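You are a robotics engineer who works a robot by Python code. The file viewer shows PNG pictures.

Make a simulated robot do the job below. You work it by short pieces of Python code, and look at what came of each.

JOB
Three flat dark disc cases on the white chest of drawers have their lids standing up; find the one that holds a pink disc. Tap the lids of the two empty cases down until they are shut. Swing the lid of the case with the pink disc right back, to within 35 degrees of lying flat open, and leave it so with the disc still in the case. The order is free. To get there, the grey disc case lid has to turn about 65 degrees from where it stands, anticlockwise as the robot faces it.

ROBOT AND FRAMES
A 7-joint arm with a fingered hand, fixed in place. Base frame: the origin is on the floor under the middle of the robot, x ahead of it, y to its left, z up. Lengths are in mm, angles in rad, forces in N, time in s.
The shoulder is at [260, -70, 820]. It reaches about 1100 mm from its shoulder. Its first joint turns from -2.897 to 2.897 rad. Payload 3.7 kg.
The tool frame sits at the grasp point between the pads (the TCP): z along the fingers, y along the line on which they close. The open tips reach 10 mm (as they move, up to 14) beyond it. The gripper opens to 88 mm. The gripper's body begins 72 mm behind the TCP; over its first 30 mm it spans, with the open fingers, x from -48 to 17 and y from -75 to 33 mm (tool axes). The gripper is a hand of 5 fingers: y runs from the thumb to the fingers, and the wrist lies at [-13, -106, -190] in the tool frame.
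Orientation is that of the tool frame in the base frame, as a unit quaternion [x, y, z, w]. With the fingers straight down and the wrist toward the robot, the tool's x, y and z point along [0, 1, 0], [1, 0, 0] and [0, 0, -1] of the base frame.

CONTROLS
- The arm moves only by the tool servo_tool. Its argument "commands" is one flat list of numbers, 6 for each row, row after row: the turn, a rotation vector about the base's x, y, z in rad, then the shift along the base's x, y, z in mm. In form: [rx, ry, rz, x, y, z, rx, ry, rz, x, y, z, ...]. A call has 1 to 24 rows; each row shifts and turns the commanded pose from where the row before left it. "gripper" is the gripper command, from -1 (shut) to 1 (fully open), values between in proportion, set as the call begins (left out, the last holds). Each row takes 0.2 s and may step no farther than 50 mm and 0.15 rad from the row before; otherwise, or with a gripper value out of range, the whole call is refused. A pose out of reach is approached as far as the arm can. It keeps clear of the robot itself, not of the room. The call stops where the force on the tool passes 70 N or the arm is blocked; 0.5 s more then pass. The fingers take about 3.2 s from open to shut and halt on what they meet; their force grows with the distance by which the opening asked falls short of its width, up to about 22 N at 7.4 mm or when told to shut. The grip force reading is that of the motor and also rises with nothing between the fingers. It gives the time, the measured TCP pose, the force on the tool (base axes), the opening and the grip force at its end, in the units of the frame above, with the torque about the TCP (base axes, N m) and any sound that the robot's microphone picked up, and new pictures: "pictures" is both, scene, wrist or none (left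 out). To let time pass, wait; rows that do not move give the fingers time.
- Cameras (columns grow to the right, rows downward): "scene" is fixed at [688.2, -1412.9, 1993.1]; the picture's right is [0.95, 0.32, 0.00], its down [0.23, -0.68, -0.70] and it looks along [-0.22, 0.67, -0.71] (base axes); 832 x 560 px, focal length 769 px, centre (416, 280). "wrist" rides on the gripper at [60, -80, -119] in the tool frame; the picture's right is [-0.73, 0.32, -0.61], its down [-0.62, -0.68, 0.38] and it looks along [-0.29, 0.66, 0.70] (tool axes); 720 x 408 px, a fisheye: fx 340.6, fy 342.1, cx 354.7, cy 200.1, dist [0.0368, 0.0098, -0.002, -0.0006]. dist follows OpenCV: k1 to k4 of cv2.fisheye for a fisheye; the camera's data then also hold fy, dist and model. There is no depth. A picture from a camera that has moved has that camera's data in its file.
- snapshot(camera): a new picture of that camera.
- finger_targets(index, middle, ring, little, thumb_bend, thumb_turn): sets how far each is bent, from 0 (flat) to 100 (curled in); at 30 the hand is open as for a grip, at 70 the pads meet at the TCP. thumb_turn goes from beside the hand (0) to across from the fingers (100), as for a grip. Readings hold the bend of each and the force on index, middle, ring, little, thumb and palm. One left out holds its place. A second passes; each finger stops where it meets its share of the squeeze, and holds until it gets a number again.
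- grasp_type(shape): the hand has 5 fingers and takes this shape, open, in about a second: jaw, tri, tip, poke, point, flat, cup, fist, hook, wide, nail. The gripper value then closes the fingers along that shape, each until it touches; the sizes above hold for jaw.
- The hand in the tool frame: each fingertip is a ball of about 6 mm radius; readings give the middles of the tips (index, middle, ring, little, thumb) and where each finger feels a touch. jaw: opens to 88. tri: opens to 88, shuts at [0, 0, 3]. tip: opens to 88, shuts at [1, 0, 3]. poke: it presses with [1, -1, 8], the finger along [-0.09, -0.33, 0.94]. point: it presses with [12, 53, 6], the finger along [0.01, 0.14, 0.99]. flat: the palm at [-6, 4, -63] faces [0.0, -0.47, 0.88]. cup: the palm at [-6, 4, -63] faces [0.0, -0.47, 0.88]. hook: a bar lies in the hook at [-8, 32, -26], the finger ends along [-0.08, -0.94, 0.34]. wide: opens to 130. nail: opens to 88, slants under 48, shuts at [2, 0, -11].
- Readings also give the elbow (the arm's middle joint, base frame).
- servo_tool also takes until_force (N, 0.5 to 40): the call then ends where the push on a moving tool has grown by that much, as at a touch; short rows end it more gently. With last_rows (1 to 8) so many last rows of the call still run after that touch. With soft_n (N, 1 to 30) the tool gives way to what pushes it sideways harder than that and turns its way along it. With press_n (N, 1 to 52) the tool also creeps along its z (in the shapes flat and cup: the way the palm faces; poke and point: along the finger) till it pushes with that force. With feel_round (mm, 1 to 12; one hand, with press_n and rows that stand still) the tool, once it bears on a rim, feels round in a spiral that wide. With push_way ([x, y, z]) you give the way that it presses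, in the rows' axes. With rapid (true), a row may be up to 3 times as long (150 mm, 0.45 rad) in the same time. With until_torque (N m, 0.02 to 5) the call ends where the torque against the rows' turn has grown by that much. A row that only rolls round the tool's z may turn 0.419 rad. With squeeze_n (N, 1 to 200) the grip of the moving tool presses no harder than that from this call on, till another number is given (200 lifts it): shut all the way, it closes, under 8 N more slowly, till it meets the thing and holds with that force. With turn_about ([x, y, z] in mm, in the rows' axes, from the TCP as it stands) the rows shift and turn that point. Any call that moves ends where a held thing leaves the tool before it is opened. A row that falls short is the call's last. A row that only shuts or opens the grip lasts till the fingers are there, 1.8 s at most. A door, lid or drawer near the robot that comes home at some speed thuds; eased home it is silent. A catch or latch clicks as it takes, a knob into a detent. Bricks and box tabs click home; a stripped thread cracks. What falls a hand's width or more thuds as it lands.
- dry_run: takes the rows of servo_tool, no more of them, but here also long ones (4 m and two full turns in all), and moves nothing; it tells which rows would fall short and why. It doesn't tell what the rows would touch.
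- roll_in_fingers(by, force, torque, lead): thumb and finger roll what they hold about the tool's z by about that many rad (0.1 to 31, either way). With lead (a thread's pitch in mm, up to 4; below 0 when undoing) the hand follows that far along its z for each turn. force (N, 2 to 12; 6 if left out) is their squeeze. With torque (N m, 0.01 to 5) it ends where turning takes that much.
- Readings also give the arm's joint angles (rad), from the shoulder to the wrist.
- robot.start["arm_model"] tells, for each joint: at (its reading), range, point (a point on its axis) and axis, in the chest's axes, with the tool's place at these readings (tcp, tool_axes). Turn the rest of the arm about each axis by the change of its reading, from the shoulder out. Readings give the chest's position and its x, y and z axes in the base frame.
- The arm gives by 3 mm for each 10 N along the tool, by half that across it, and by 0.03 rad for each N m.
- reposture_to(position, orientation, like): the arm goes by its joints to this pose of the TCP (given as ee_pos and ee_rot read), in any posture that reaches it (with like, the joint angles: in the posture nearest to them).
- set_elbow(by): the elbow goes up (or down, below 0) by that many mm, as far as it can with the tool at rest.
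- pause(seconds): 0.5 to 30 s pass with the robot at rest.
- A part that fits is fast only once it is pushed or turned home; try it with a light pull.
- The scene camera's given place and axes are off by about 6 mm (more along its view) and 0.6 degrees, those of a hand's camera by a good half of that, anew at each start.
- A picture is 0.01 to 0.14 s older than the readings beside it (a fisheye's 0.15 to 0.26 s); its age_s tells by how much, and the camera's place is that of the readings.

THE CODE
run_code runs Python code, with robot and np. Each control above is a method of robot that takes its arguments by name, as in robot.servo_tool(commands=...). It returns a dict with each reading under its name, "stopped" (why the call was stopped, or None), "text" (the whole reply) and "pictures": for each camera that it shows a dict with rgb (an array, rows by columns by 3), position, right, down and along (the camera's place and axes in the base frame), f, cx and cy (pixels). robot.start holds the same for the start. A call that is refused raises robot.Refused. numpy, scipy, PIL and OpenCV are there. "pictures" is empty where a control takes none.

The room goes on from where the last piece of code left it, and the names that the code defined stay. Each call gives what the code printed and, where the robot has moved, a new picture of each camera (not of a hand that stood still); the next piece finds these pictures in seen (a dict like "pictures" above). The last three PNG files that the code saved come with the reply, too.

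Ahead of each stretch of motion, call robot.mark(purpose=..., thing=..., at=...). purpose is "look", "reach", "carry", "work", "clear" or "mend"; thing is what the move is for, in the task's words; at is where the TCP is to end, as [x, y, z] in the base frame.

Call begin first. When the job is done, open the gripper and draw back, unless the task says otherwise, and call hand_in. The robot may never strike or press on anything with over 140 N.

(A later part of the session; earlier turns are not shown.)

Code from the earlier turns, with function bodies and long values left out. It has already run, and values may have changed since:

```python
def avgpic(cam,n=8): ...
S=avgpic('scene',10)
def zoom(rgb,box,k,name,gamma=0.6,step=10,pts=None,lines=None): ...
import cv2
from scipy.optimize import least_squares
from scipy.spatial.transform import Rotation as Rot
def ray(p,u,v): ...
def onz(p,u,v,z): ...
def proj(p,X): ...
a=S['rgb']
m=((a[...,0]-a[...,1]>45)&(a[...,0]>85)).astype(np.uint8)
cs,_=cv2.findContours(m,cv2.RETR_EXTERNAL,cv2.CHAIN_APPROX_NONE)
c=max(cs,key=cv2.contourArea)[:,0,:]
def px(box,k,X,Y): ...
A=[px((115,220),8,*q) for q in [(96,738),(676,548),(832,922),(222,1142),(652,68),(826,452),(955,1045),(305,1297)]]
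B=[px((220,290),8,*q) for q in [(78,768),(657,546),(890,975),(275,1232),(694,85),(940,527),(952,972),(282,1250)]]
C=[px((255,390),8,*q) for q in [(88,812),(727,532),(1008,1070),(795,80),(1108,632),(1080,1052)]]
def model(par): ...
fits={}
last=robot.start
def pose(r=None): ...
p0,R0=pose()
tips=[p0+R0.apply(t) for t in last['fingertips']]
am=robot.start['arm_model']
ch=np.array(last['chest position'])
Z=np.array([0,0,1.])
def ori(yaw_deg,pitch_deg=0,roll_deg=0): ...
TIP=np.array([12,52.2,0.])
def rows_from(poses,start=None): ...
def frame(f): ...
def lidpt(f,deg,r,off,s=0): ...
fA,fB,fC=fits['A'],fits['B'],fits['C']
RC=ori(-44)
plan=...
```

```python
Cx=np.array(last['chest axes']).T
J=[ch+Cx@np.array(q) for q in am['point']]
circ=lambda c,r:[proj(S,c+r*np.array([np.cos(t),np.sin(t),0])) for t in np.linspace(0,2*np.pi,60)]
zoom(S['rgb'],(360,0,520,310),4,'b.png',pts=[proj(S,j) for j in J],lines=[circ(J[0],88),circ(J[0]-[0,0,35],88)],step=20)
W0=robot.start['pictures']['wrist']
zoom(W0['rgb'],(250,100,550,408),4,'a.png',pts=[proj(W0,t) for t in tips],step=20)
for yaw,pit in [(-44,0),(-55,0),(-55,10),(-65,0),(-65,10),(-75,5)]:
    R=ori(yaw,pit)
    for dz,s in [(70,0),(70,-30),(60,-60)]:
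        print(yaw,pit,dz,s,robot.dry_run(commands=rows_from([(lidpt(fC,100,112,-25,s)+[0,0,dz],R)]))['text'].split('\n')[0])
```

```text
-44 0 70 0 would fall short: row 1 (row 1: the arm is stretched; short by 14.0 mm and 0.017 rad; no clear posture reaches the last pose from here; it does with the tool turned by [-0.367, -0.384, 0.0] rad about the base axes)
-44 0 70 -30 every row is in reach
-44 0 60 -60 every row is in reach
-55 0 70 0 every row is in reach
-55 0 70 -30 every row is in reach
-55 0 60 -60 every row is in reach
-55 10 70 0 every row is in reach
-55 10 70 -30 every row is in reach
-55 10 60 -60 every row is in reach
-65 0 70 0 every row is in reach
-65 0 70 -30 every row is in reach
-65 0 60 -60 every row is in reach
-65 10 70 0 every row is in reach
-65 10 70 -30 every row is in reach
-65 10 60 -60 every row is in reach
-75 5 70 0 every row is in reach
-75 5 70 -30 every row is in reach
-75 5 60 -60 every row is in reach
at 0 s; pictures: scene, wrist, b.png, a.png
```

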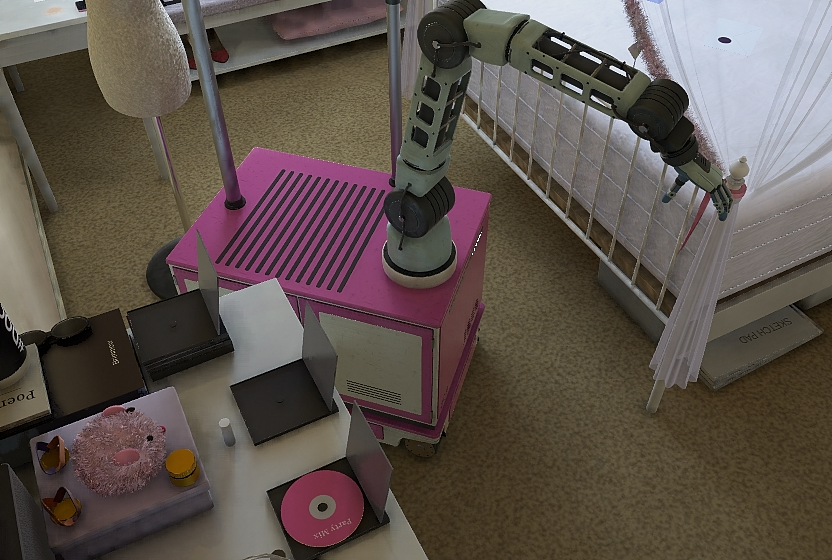

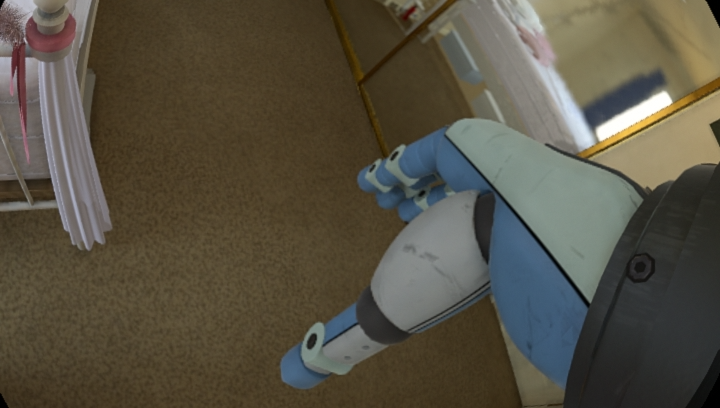

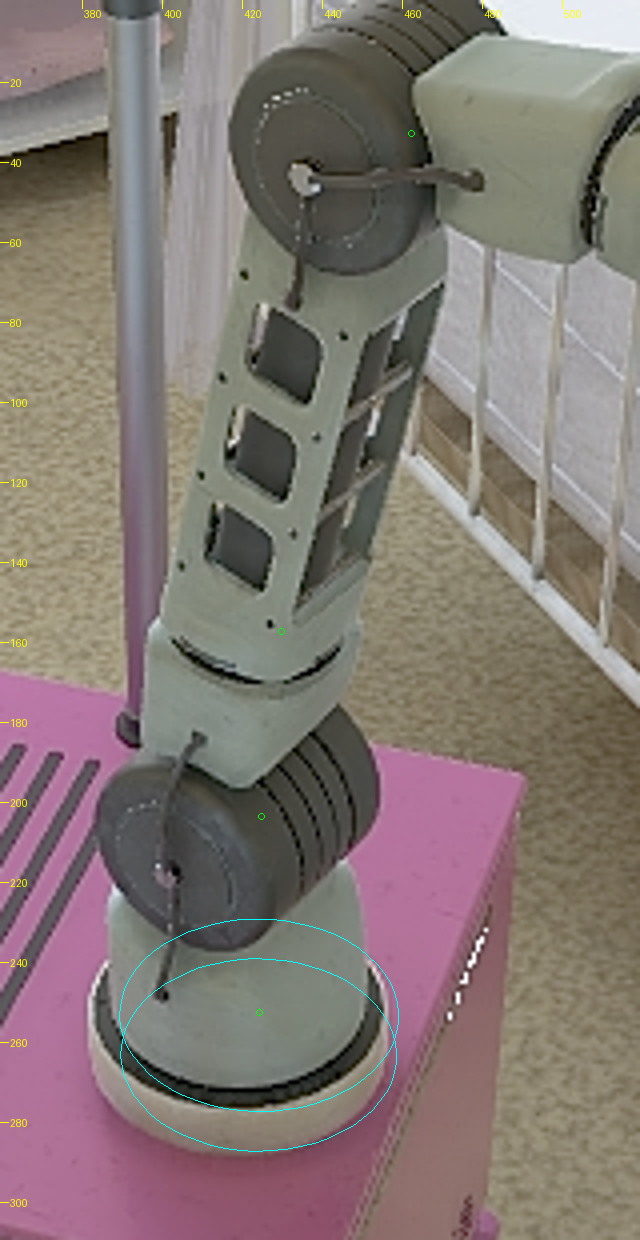

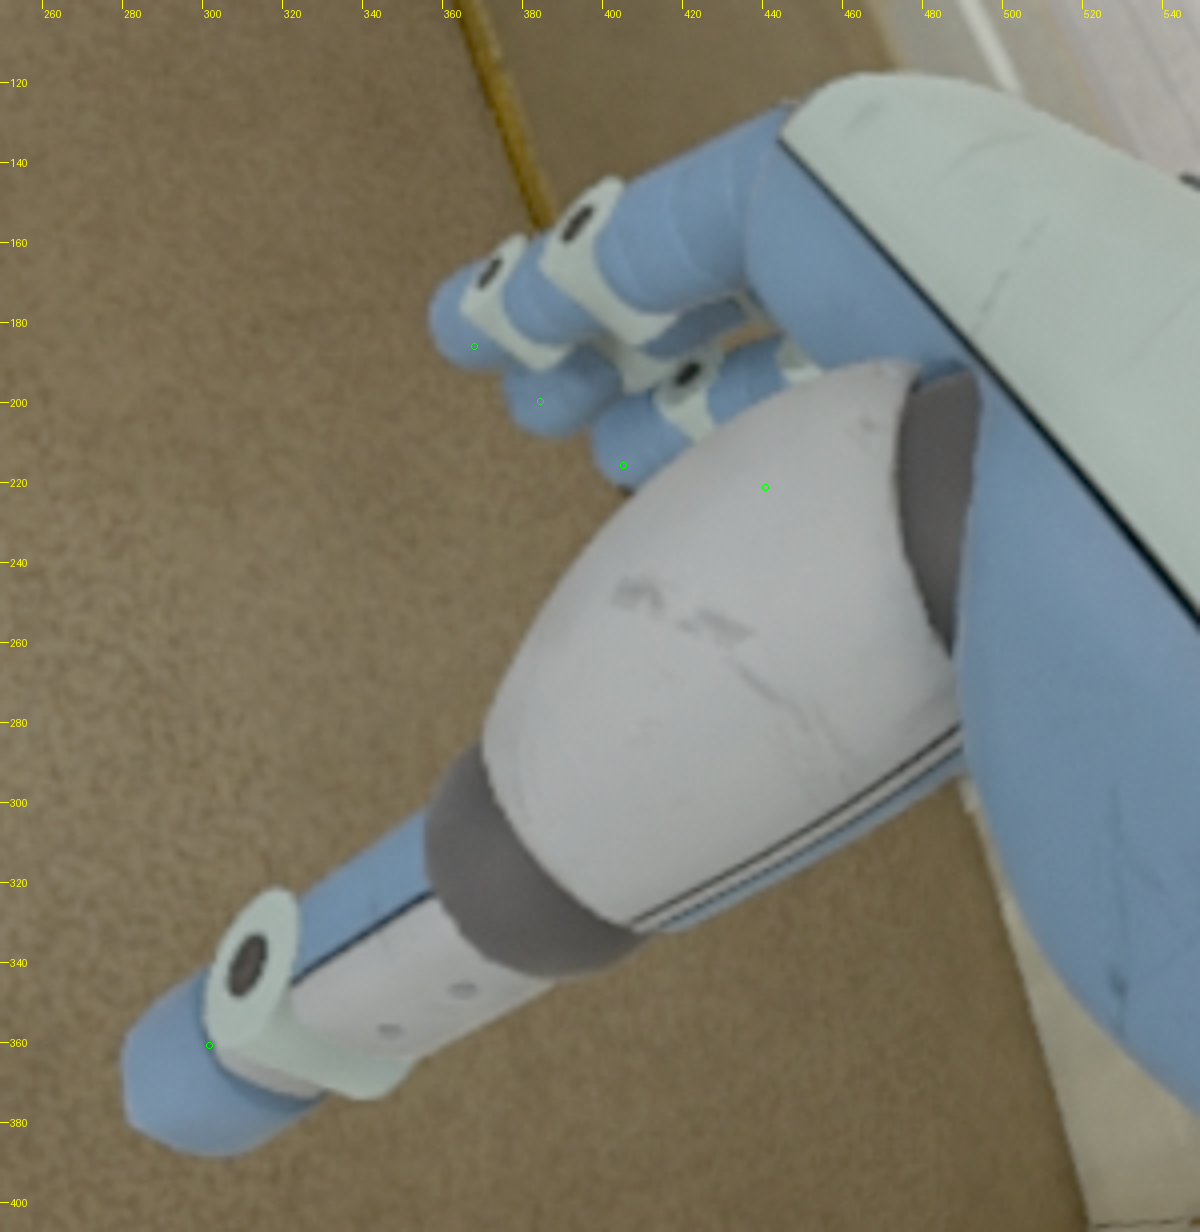

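```python
from scipy.interpolate import CubicSpline, PchipInterpolator
from scipy.spatial.transform import Slerp
def tipnow():
    p,R=pose(); return p+R.apply(TIP),R
def smooth(way,vmax=42,wmax=0.11,ramp=3,n=None):
    # way: list of (tip,R) from the present pose on; returns resampled poses with eased ends
    way=[tipnow()]+list(way)
    P=np.array([w[0] for w in way]); Rs=Rot.concatenate([w[1] for w in way])
    d=[max(np.linalg.norm(P[i+1]-P[i])/vmax,(Rs[i+1]*Rs[i].inv()).magnitude()/wmax,1e-3) for i in range(len(P)-1)]
    s=np.r_[0,np.cumsum(d)]
    f=PchipInterpolator(s,P); sl=Slerp(s,Rs)
    n=n or int(np.ceil(s[-1]+ramp))
    w=np.array([min(1,(i+1)/(ramp+1),(n-i)/(ramp+1)) for i in range(n)]); t=np.minimum(np.cumsum(w)/w.sum()*s[-1],s[-1])
    return [(f(x),sl(x)) for x in t]
def show(r):
    print('stopped',r['stopped'],'| t',r['time'],'| tip',tipnow()[0],'| F',r['force'],'| ff',r['finger forces'],'| q',r['joint angles'])
def run(poses,purpose=None,thing=None,**kw):
    global last
    c=rows_from(poses); a=np.array(c).reshape(-1,6)
    print(len(a),'rows, max step',np.linalg.norm(a[:,3:],axis=1).max().round(1),np.linalg.norm(a[:,:3],axis=1).max().round(3))
    if purpose: robot.mark(purpose=purpose,thing=thing,at=[float(x) for x in poses[-1][0]-poses[-1][1].apply(TIP)])
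    last=robot.servo_tool(commands=c,**kw); show(last); return last
RC=ori(-50)
goal=lidpt(fC,100,112,0,-45)+[0,0,68]
ps=smooth([((tipnow()[0]+goal)/2+[15,-10,22],ori(-25)),(goal,RC)],vmax=44)
t=robot.dry_run(commands=rows_from(ps))['text']; print(goal,len(ps),t)
if t.startswith('every row'):
    robot.mark(purpose='reach',thing='lid of the case with the pink disc',at=[float(x) for x in goal-RC.apply(TIP)])
    last=robot.grasp_type(shape='point'); print(last['text'])
    run(ps)
```

```text
[ 409.242 -840.897 1139.463] 22 every row is in reach
fingertips at the last pose, as now bent (base frame): [[401.0, -843.0, 1139.0], [391.0, -852.0, 1138.0], [380.0, -861.0, 1141.0], [369.0, -868.0, 1157.0], [333.0, -770.0, 1140.0]]
time: 1.6
ee_pos: [840.2, -213.9, 1073.2]
ee_rot: [0.707, 0.707, 0.0, -0.001]
force: [-0.1, 0.2, -0.2]
torque: [0.01, 0.01, -0.01]
width: 0.0
gripper_force: 0.0
shape: point
bend: [28.0, 96.0, 97.0, 96.0, 100.0, 61.0]
finger forces: [0.0, 0.1, 0.0, 0.0, 0.0, 0.0]
fingertips: [[12.0, 53.9, -0.9], [-7.8, -6.4, -43.8], [-20.8, -7.9, -49.9], [-31.2, -8.7, -51.8], [15.8, 26.7, -21.6]]
joint angles: [0.295, 0.089, -0.024, 1.621, 0.264, 0.829, -0.438]
elbow: [338.7, -96.4, 1282.4]
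chest position: [261.9, 0.3, 819.4]
chest axes: [[1.0, 0.0, -0.001], [0.0, 1.0, 0.0005], [0.001, -0.0005, 1.0]]
22 rows, max step 40.9 0.046
stopped None | t 7.1 | tip [ 409.921 -840.175 1141.637] | F [-0.4, -0.5, 0.7] | ff [0.1, 0.1, 0.0, 0.1, 0.0, 0.0] | q [1.274, 0.562, -0.555, 0.829, 0.759, 1.36, -0.806]
at 7 s; pictures: scene, wrist
```

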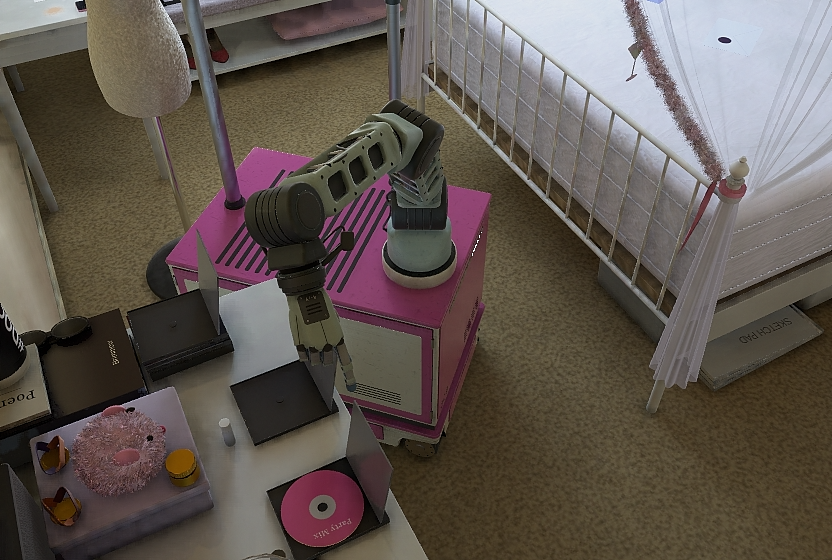

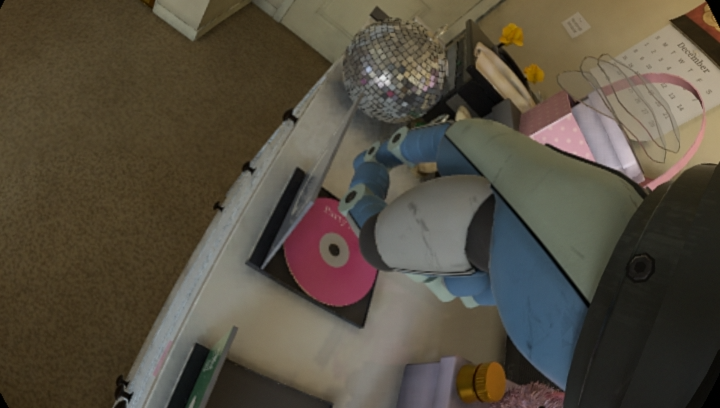

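```python
TIP=np.array([12,53.5,-0.5])
W1=avgpic('wrist',6); S1=avgpic('scene',6)
def wire(p,f,ang=None):
    M=model([*f[:4],f[4] if ang is None else np.radians(ang),f[5],125,f[6]])
    seg=lambda a,b:[proj(p,a+(b-a)*t) for t in np.linspace(0,1,8)]
    return [seg(M[i],M[j]) for i,j in [(0,1),(1,2),(2,3),(3,0),(1,4),(4,5),(5,2)]]
zoom(W1['rgb'],(160,80,420,408),4,'a.png',lines=wire(W1,fC)+wire(W1,fB),pts=[proj(W1,tipnow()[0])],step=20)
zoom(W1['rgb'],(230,85,400,340),6,'b.png')
zoom(S1['rgb'],(280,290,400,420),8,'c.png',pts=[proj(S1,tipnow()[0])])
```

```text
at 7 s; pictures: a.png, b.png, c.png
```

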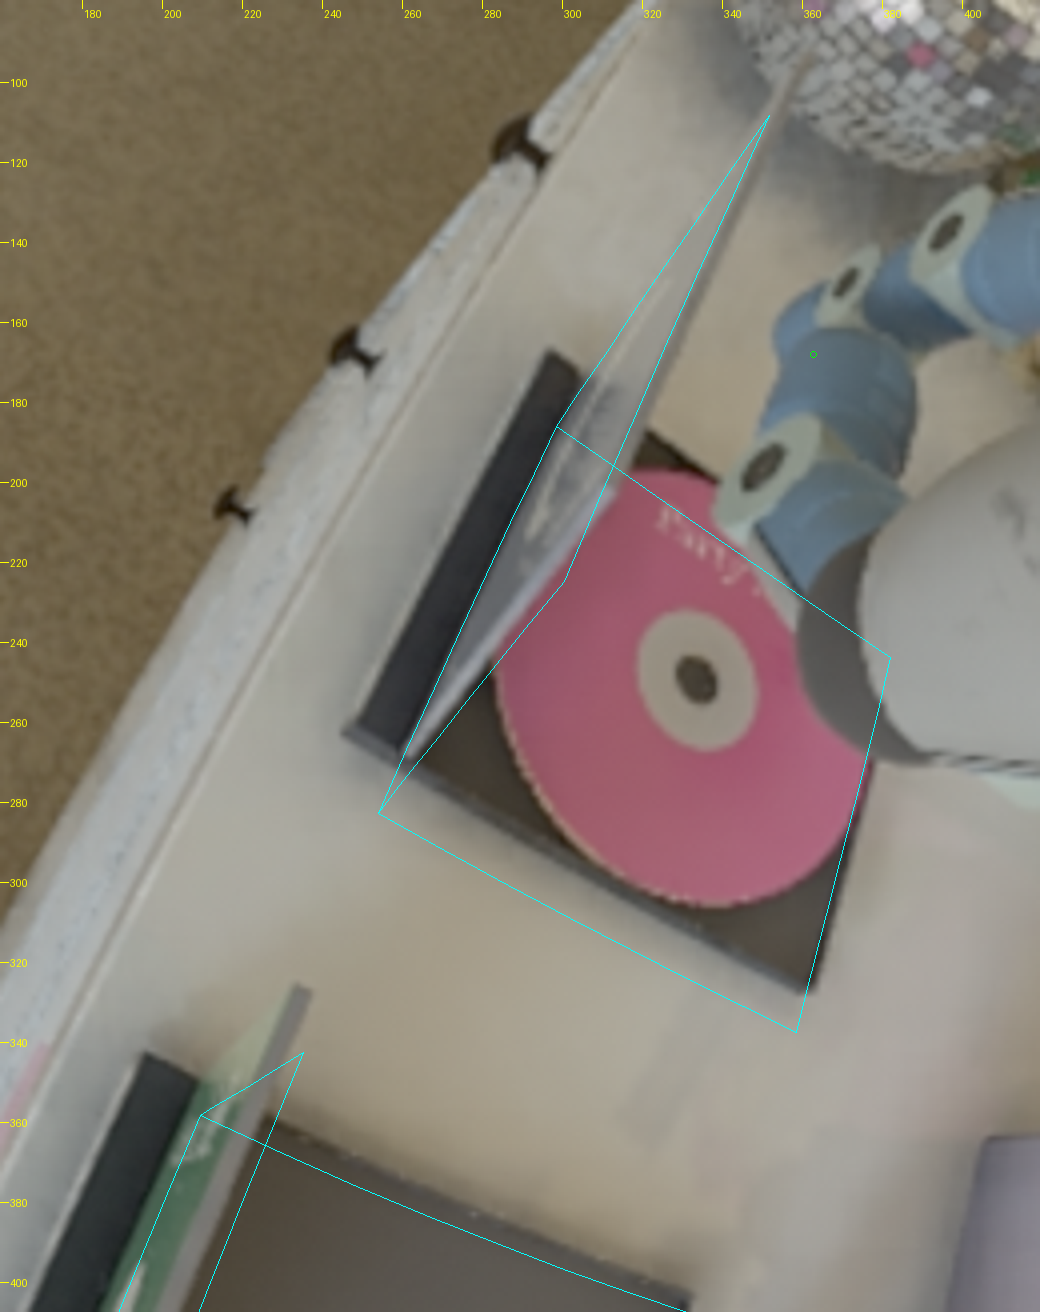

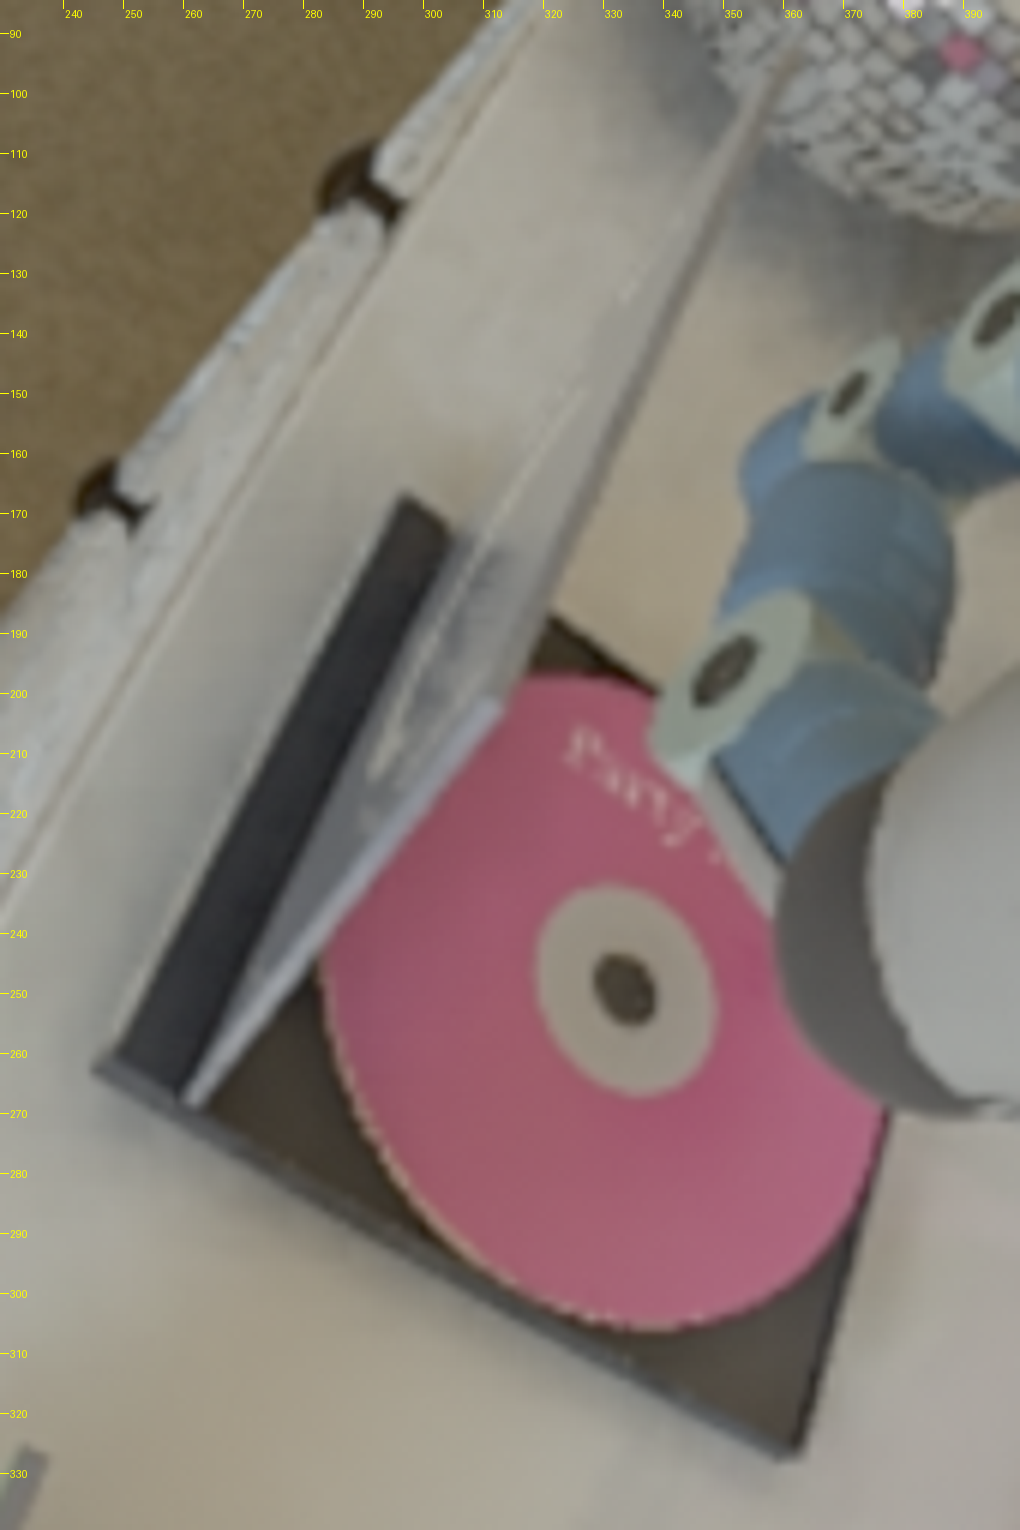

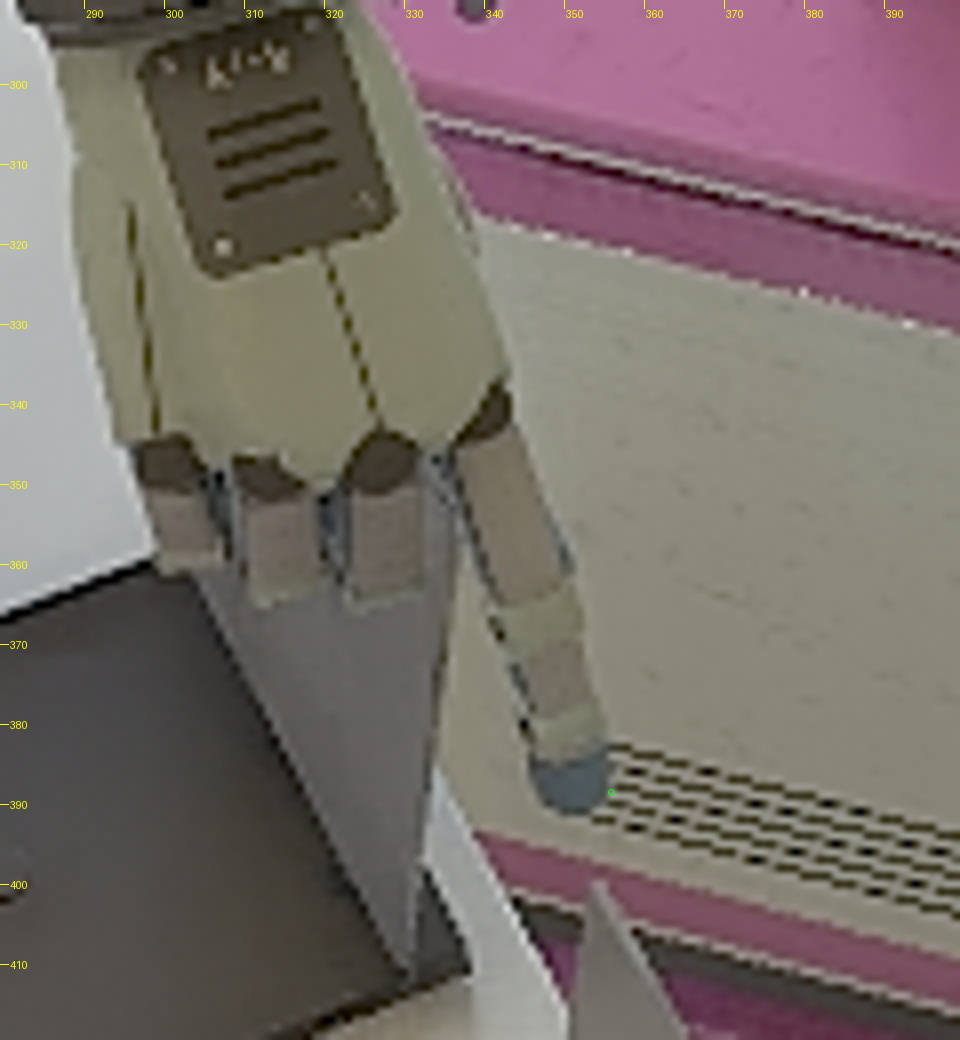

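```python
def adj(p,e):
    q=dict(p); M=np.c_[p['right'],p['down'],p['along']]
    q['position']=np.array(p['position'])+M@e[:3]; M2=M@Rot.from_rotvec(e[3:]).as_matrix()
    q['right'],q['down'],q['along']=M2.T; return q
obs=[('s',S,'A',i,A[i]) for i in range(6)]+[('s',S,'B',i,B[i]) for i in range(6)]+[('s',S,'C',i,q) for i,q in zip([0,1,2,4,5],C)]
obs+=[('w',W1,'C',i,q) for i,q in [(1,(261,268)),(0,(362,326)),(2,(306,174.5)),(4,(311.5,202)),(5,(362,93))]]
obs+=[('w',W1,'B',i,q) for i,q in [(5,(235.5,326.5)),(2,(210.5,350)),(3,(332,403))]]
known=[('s',S,tips[4],(665.5,198.5)),('s',S,tips[2],(720.5,216.5)),('s',S,J[0],(418.7,252)),('s',S1,tipnow()[0],(350.8,386.5)),
       ('w',W0,tips[0],(369,180)),('w',W0,tips[1],(387,196)),('w',W0,tips[2],(409,211)),('w',W0,tips[4],(299,367)),('w',W1,tipnow()[0],(365,164))]
def unpack(x):
    es,ew=x[:6],x[6:12]; L,Lt,W=x[12:15]
    F={n:np.r_[x[15+5*i:20+5*i],L,Lt] for i,n in enumerate('ABC')}
    return es,ew,W,F
def res(x):
    es,ew,W,F=unpack(x); r=[es[:3]/5,es[3:]/0.008,ew[:3]/2.5,ew[3:]/0.005,[(W-124.5)/1,(F['B'][2]-F['C'][2])/0.5,(x[12]-x[13])/2]]
    for c,p,n,i,q in obs:
        f=F[n]; M=model([*f[:6],W,f[6]]); r.append((proj(adj(p,es if c=='s' else ew),M[i])-q)/(0.7 if c=='s' else 1.3))
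    for c,p,X,q in known: r.append((proj(adj(p,es if c=='s' else ew),X)-q)/(1.0 if c=='s' else 5))
    return np.concatenate(r)
x0=np.r_[np.zeros(12),130,130,125,fA[:5],fB[:5],fC[:5]]
o=least_squares(res,x0,x_scale='jac'); X=o.x; es,ew,Wd,F=unpack(X)
print(es,ew,Wd,np.abs(o.fun).max(),np.sqrt(np.mean(o.fun**2)))
sd=np.sqrt(np.diag(np.linalg.inv(o.jac.T@o.jac))); print(sd[12:])
for n in 'ABC': print(n,F[n],np.degrees(F[n][3:5]))
fA,fB,fC=F['A'],F['B'],F['C']
h,u,v=frame(fC); d=tipnow()[0]-h; print('tip in C frame',d@u,d@v,d[2])
```

```text
[ 3.401  4.718 -1.149  0.001  0.005  0.014] [-0.792  0.156  2.384 -0.005  0.001  0.   ] 124.20972367312888 1.9864974093575114 0.5473413408202015
[0.982 0.783 0.602 4.747 5.062 6.87  0.007 0.009 1.094 1.174 1.821 0.005 0.006 1.037 1.128 1.775 0.005 0.006]
A [  74.585 -675.857 1012.667    0.774    1.746  131.606  127.633] [ 44.373 100.039]
B [ 295.114 -736.595  970.104    0.784    1.743  131.606  127.633] [44.948 99.877]
C [ 436.183 -892.845  970.205    0.788    1.748  131.606  127.633] [ 45.171 100.168]
tip in C frame 18.722802761824788 -54.46135336558345 171.92876824719906
at 7 s; pictures: none, as the robot has not moved
```

```python
RC=ori(-45,0,8)
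s0=-8
ps=smooth([(lidpt(fC,100,140,-22,-25),ori(-47,0,5)),(lidpt(fC,100,114,-20,s0),RC)],vmax=22,ramp=2)
arc=[(lidpt(fC,a,114,-8,s0),RC) for a in [97,100,103,107,111,115,118]]
t=robot.dry_run(commands=rows_from(ps+arc))['text']; print(t)
for q,_ in ps: d=q-h; print(d@u,d@v,d[2])
if t.startswith('every row'):
    run(ps,'reach','lid of the case with the pink disc')
    if last['stopped'] is None:
        run(arc,'work','lid of the case with the pink disc')
def look(cases,sbox,wbox=(130,40,480,408),ks=6,kw=3):
    global Sx,Wx
    Sx=avgpic('scene',6); Wx=avgpic('wrist',6)
    zoom(Sx['rgb'],sbox,ks,'a.png',lines=sum([wire(adj(Sx,es),f,a) for f,a in cases],[]))
    zoom(Wx['rgb'],wbox,kw,'b.png',lines=sum([wire(adj(Wx,ew),f,a) for f,a in cases],[]),step=20)
look([(fC,118)],(250,370,470,560))
```

```text
every row is in reach
fingertips at the last pose, as now bent (base frame): [[461.0, -854.0, 1074.0], [401.0, -831.0, 1120.0], [390.0, -839.0, 1121.0], [383.0, -846.0, 1123.0], [442.0, -835.0, 1097.0]]
15.57614926611534 -49.952582317464554 168.1899436479532
10.164130927117967 -41.21491447741098 160.14482665238256
4.202451243215144 -29.085097101722468 146.87507482138653
0.8146472330661092 -18.20850706575062 132.22632871553765
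0.04947592753460258 -11.278825308148777 121.40127707672991
0.09973719378589246 -7.999999999999988 115.74104739673021
6 rows, max step 19.8 0.041
stopped None | t 8.7 | tip [ 430.033 -887.753 1087.093] | F [1.1, -0.3, 0.7] | ff [0.0, 0.1, 0.0, 0.0, 0.0, 0.1] | q [1.4, 0.761, -0.454, 0.6, 0.88, 1.468, -0.78]
7 rows, max step 8.0 0.002
stopped None | t 10.6 | tip [ 462.233 -854.853 1072.793] | F [-0.3, -0.7, -0.4] | ff [0.0, 0.0, 0.0, 0.0, 0.0, 0.0] | q [1.281, 0.628, -0.464, 0.885, 0.84, 1.335, -0.841]
at 11 s; pictures: scene, wrist, a.png, b.png
```

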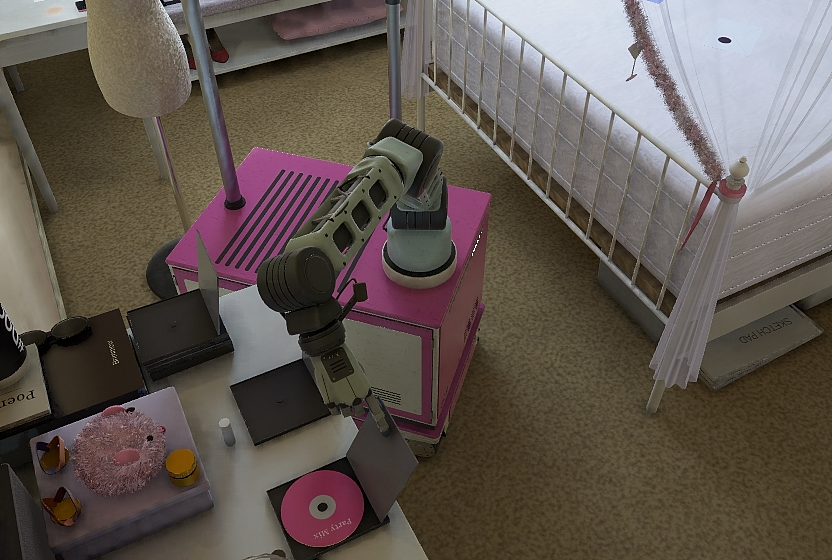

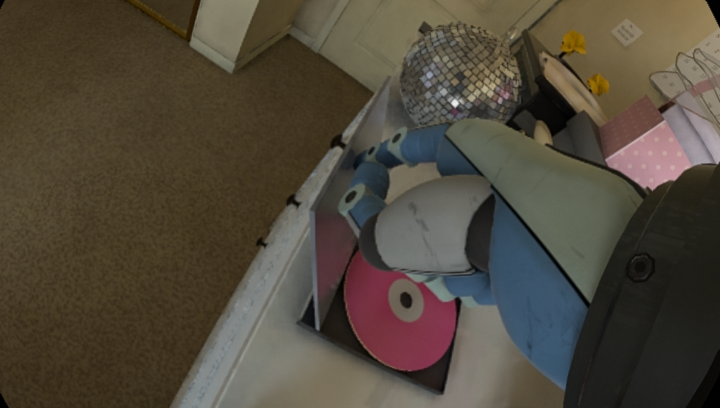

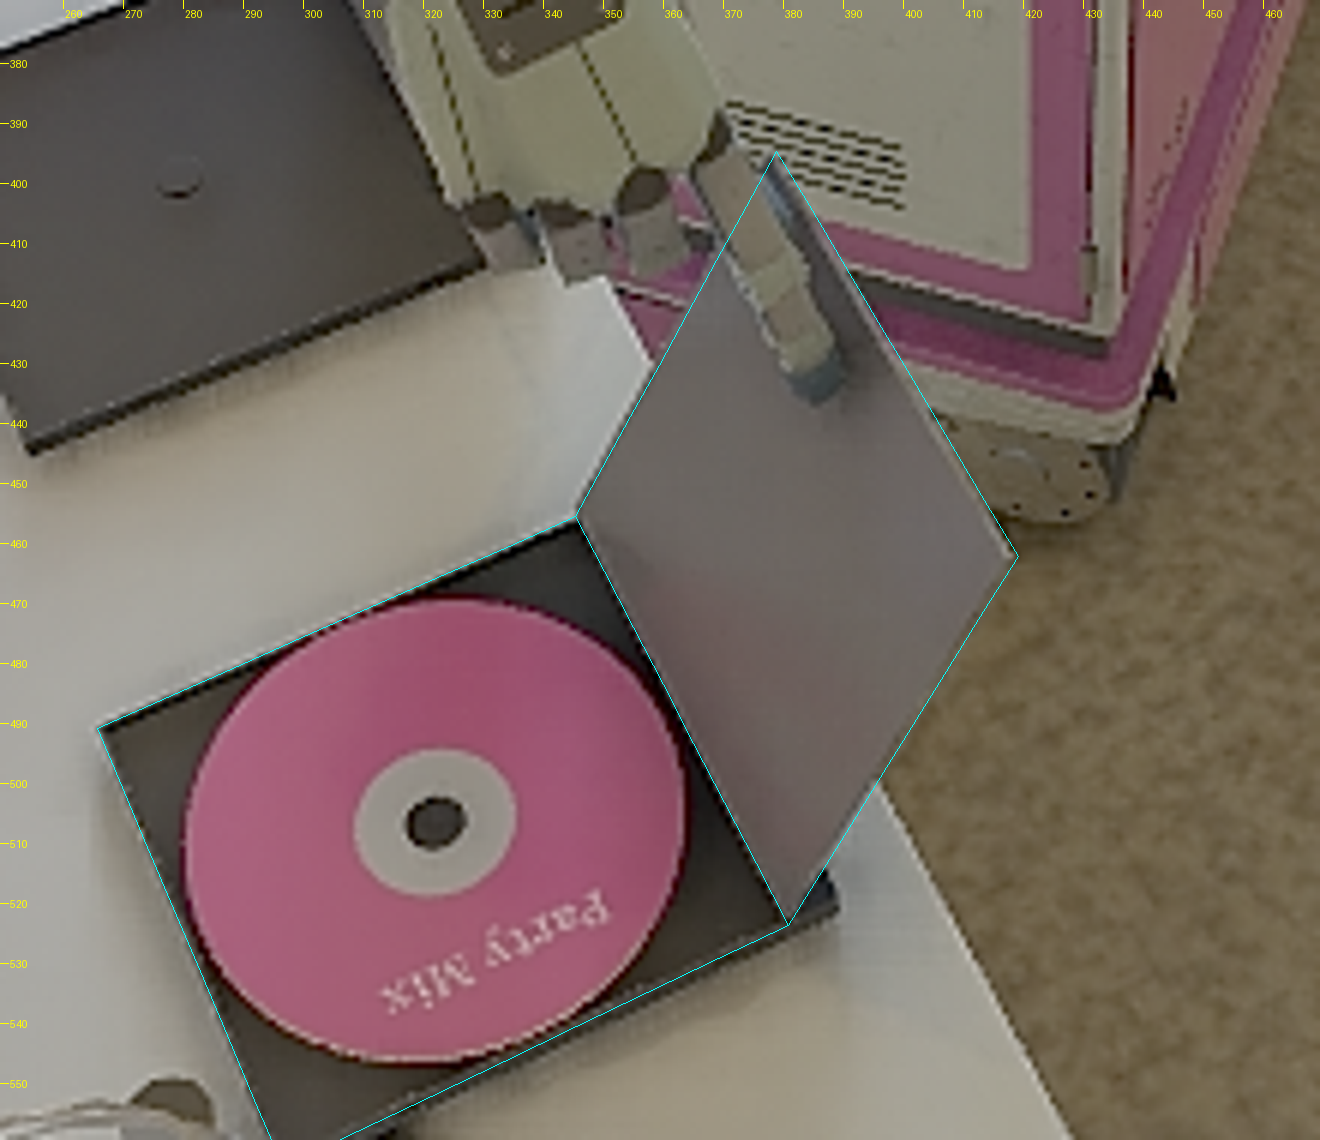

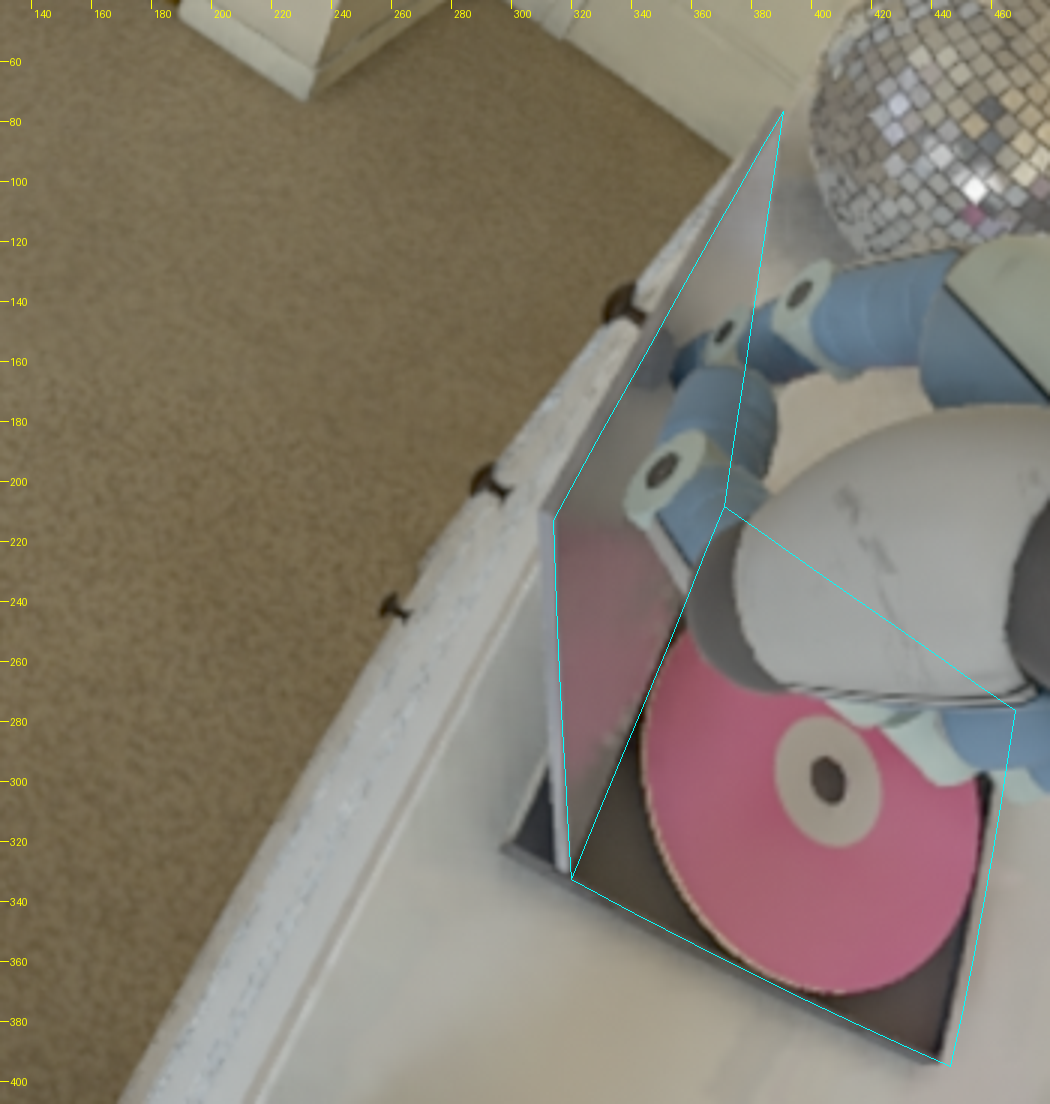

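```python
angs=[121,126,132,138,144,150,155,159,162,164,165]
arc=[(lidpt(fC,a,114,-8,s0),ori(-45-12*(a-118)/47,0,8-8*(a-118)/47)) for a in angs]
t=robot.dry_run(commands=rows_from(arc))['text']; print(t)
if t.startswith('every row'):
    r=run(arc,'work','lid of the case with the pink disc'); print(r['text'])
look([(fC,165),(fB,100)],(220,290,490,560),ks=5)
```

```text
every row is in reach
fingertips at the last pose, as now bent (base frame): [[506.0, -810.0, 1008.0], [458.0, -771.0, 1057.0], [446.0, -776.0, 1060.0], [437.0, -782.0, 1064.0], [494.0, -785.0, 1031.0]]
11 rows, max step 13.0 0.032
stopped None | t 13.0 | tip [ 507.697 -810.34  1007.758] | F [0.3, -0.1, 0.1] | ff [0.0, 0.1, 0.1, 0.1, 0.0, 0.0] | q [0.969, 0.443, -0.569, 1.358, 0.653, 0.876, -0.721]
time: 13.0
ee_pos: [468.5, -772.0, 1007.3]
ee_rot: [0.959, 0.284, 0.001, -0.001]
force: [0.3, -0.1, 0.1]
torque: [0.0, 0.01, 0.0]
width: 0.0
gripper_force: 0.2
shape: point
bend: [29.0, 100.0, 100.0, 100.0, 99.0, 87.0]
finger forces: [0.0, 0.1, 0.1, 0.1, 0.0, 0.0]
fingertips: [[12.3, 52.7, 0.3], [-8.2, -6.6, -48.9], [-20.5, -8.6, -52.9], [-30.8, -7.9, -56.2], [15.0, 25.7, -22.7]]
joint angles: [0.969, 0.443, -0.569, 1.358, 0.653, 0.876, -0.721]
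elbow: [373.5, -275.7, 1225.3]
joints allow a turn about the tool's z of: [2.269, -1.571]
chest position: [258.8, -1.6, 819.6]
chest axes: [[1.0, 0.0, -0.0009], [0.0, 1.0, 0.0014], [0.0009, -0.0014, 1.0]]
at 13 s; pictures: scene, wrist, a.png, b.png
```

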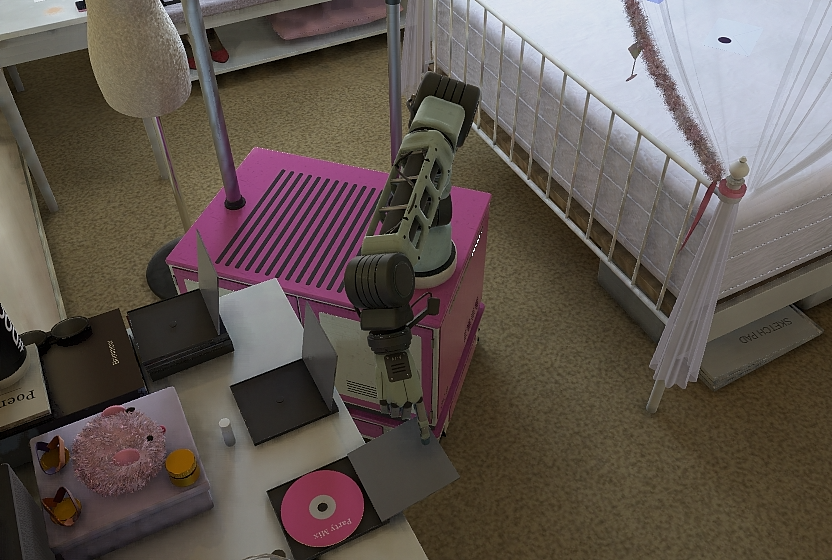

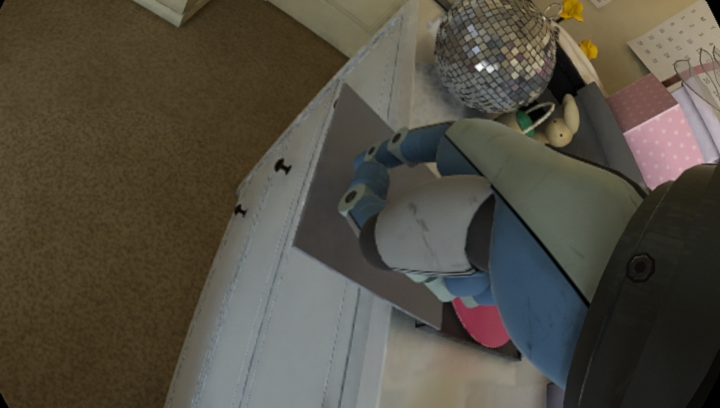

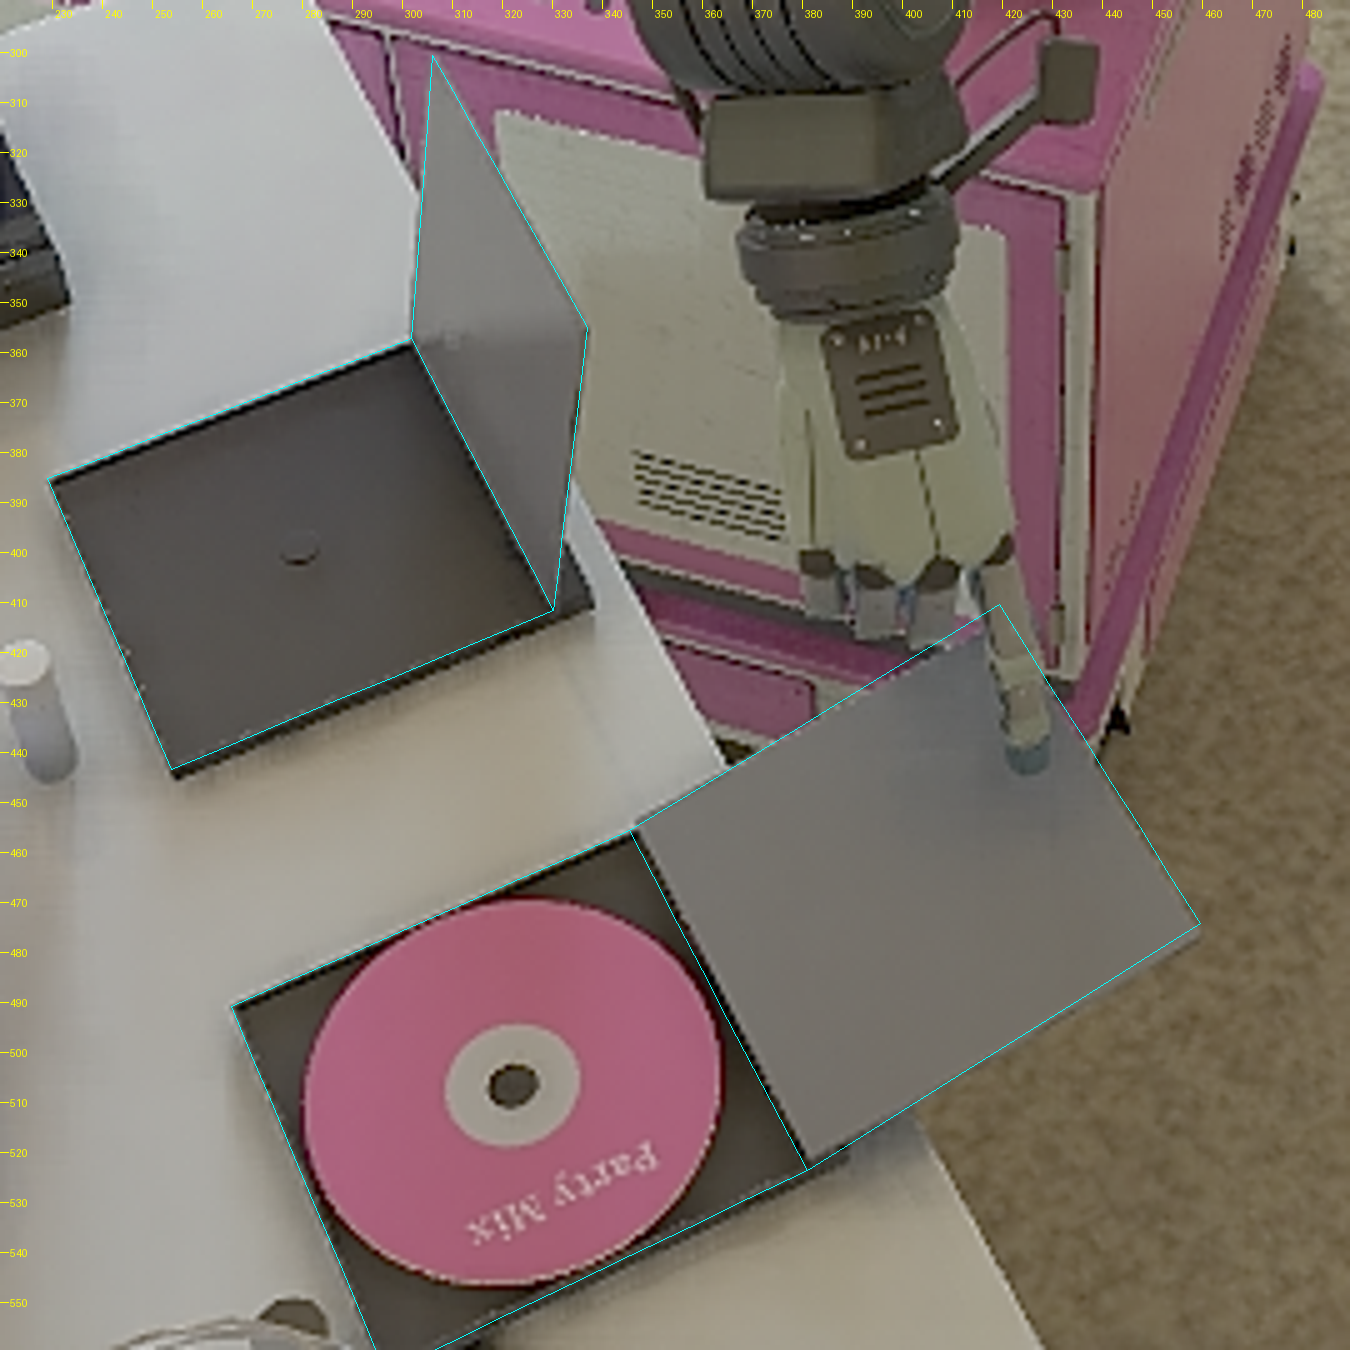

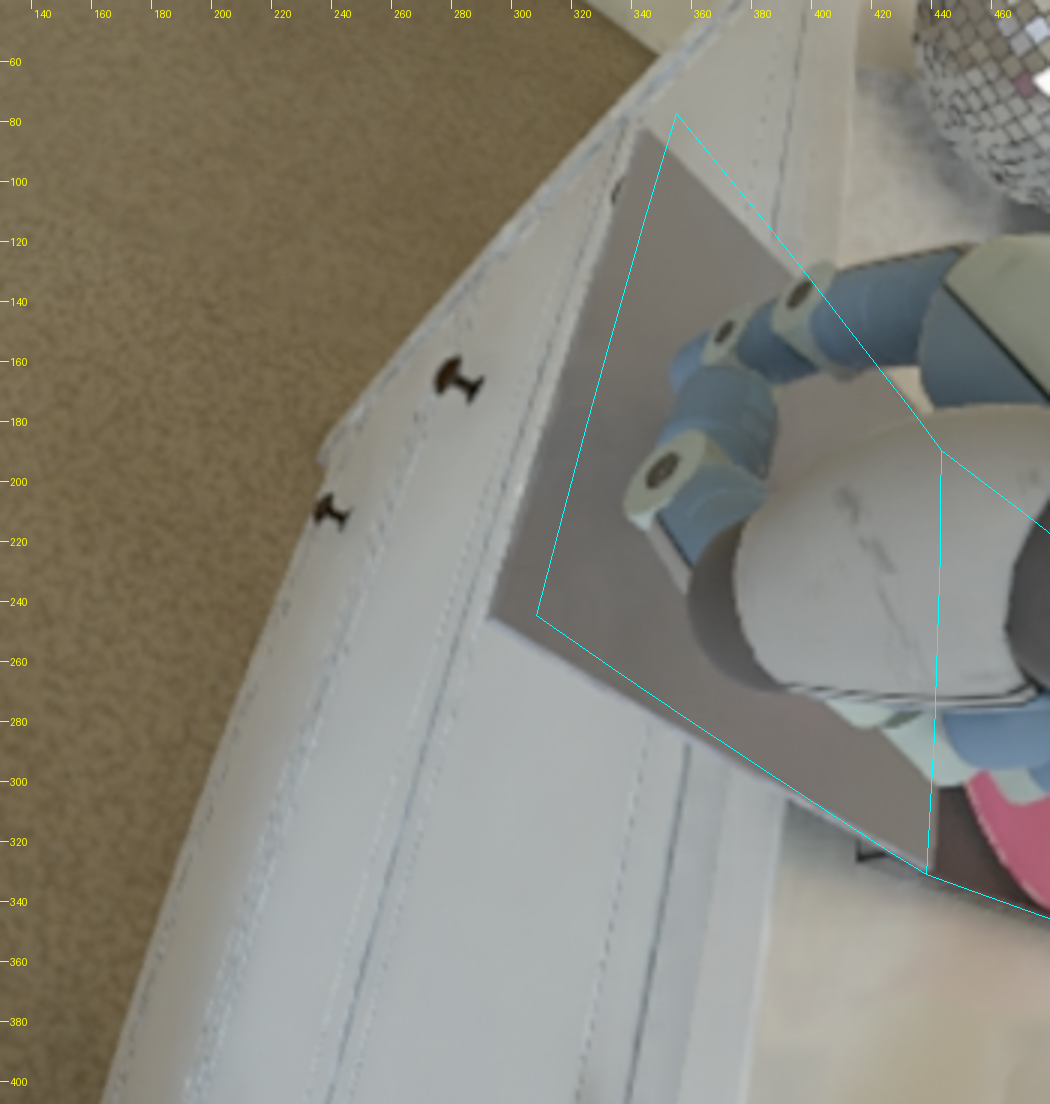

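```python
def box(lo,hi,n=6): return np.array(np.meshgrid(*[np.linspace(a,b,n) for a,b in zip(lo,hi)])).reshape(3,-1).T
HAND=np.vstack([box([-48,-44,-109],[23,35,-10],8),box([-48,-75,-130],[20,10,-80]),box([45,-95,-134],[75,-65,-104],3),box([-65,-150,-230],[40,-60,-140])])
def lidcloud(f,a): return np.array([lidpt(f,a,r,0,s) for r in np.linspace(0,132,14) for s in np.linspace(-62,62,13)])
from scipy.spatial import cKDTree
def clear(ps,obst):
    T=cKDTree(np.vstack([lidcloud(f,a) for f,a in obst]))
    return np.array([(T.query(t+R.apply(HAND-TIP))[0].min(),T.query(t)[0]) for t,R in ps]).round(0).T
hC,uC,vC=frame(fC); hB,uB,vB=frame(fB)
RB=ori(-135,15)
ps=smooth([(hC+104*uC-25*vC+70*Z,ori(-67,1)),(hC+100*uC-120*vC+102*Z,ori(-102,8)),(lidpt(fB,100,114,45,10),ori(-130,14)),(lidpt(fB,100,114,22,0),RB)],vmax=30,wmax=0.135,ramp=2)
print(clear(ps,[(fB,100),(fC,165),(fA,100)]))
t=robot.dry_run(commands=rows_from(ps))['text']; print(t)
if t.startswith('every row') and clear(ps,[(fB,100),(fC,165),(fA,100)])[0].min()>12:
    run(ps,'reach','lid of the empty middle case')
look([(fC,165),(fB,100)],(220,260,490,560),ks=4)
```

```text
[[22. 39. 51. 50. 42. 45. 51. 56. 61. 63. 60. 49. 41.]
 [18. 35. 48. 57. 65. 76. 78. 69. 64. 58. 47. 32. 22.]]
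every row is in reach
fingertips at the last pose, as now bent (base frame): [[324.0, -707.0, 1078.0], [359.0, -643.0, 1110.0], [352.0, -632.0, 1113.0], [346.0, -624.0, 1116.0], [349.0, -686.0, 1093.0]]
13 rows, max step 19.5 0.128
stopped None | t 16.0 | tip [ 323.813 -706.656 1078.292] | F [-0.1, -0.2, 0.6] | ff [0.0, 0.0, 0.1, 0.0, 0.1, 0.1] | q [0.091, 0.595, -1.644, 1.681, -0.042, 0.806, 0.845]
at 16 s; pictures: scene, wrist, a.png, b.png
```

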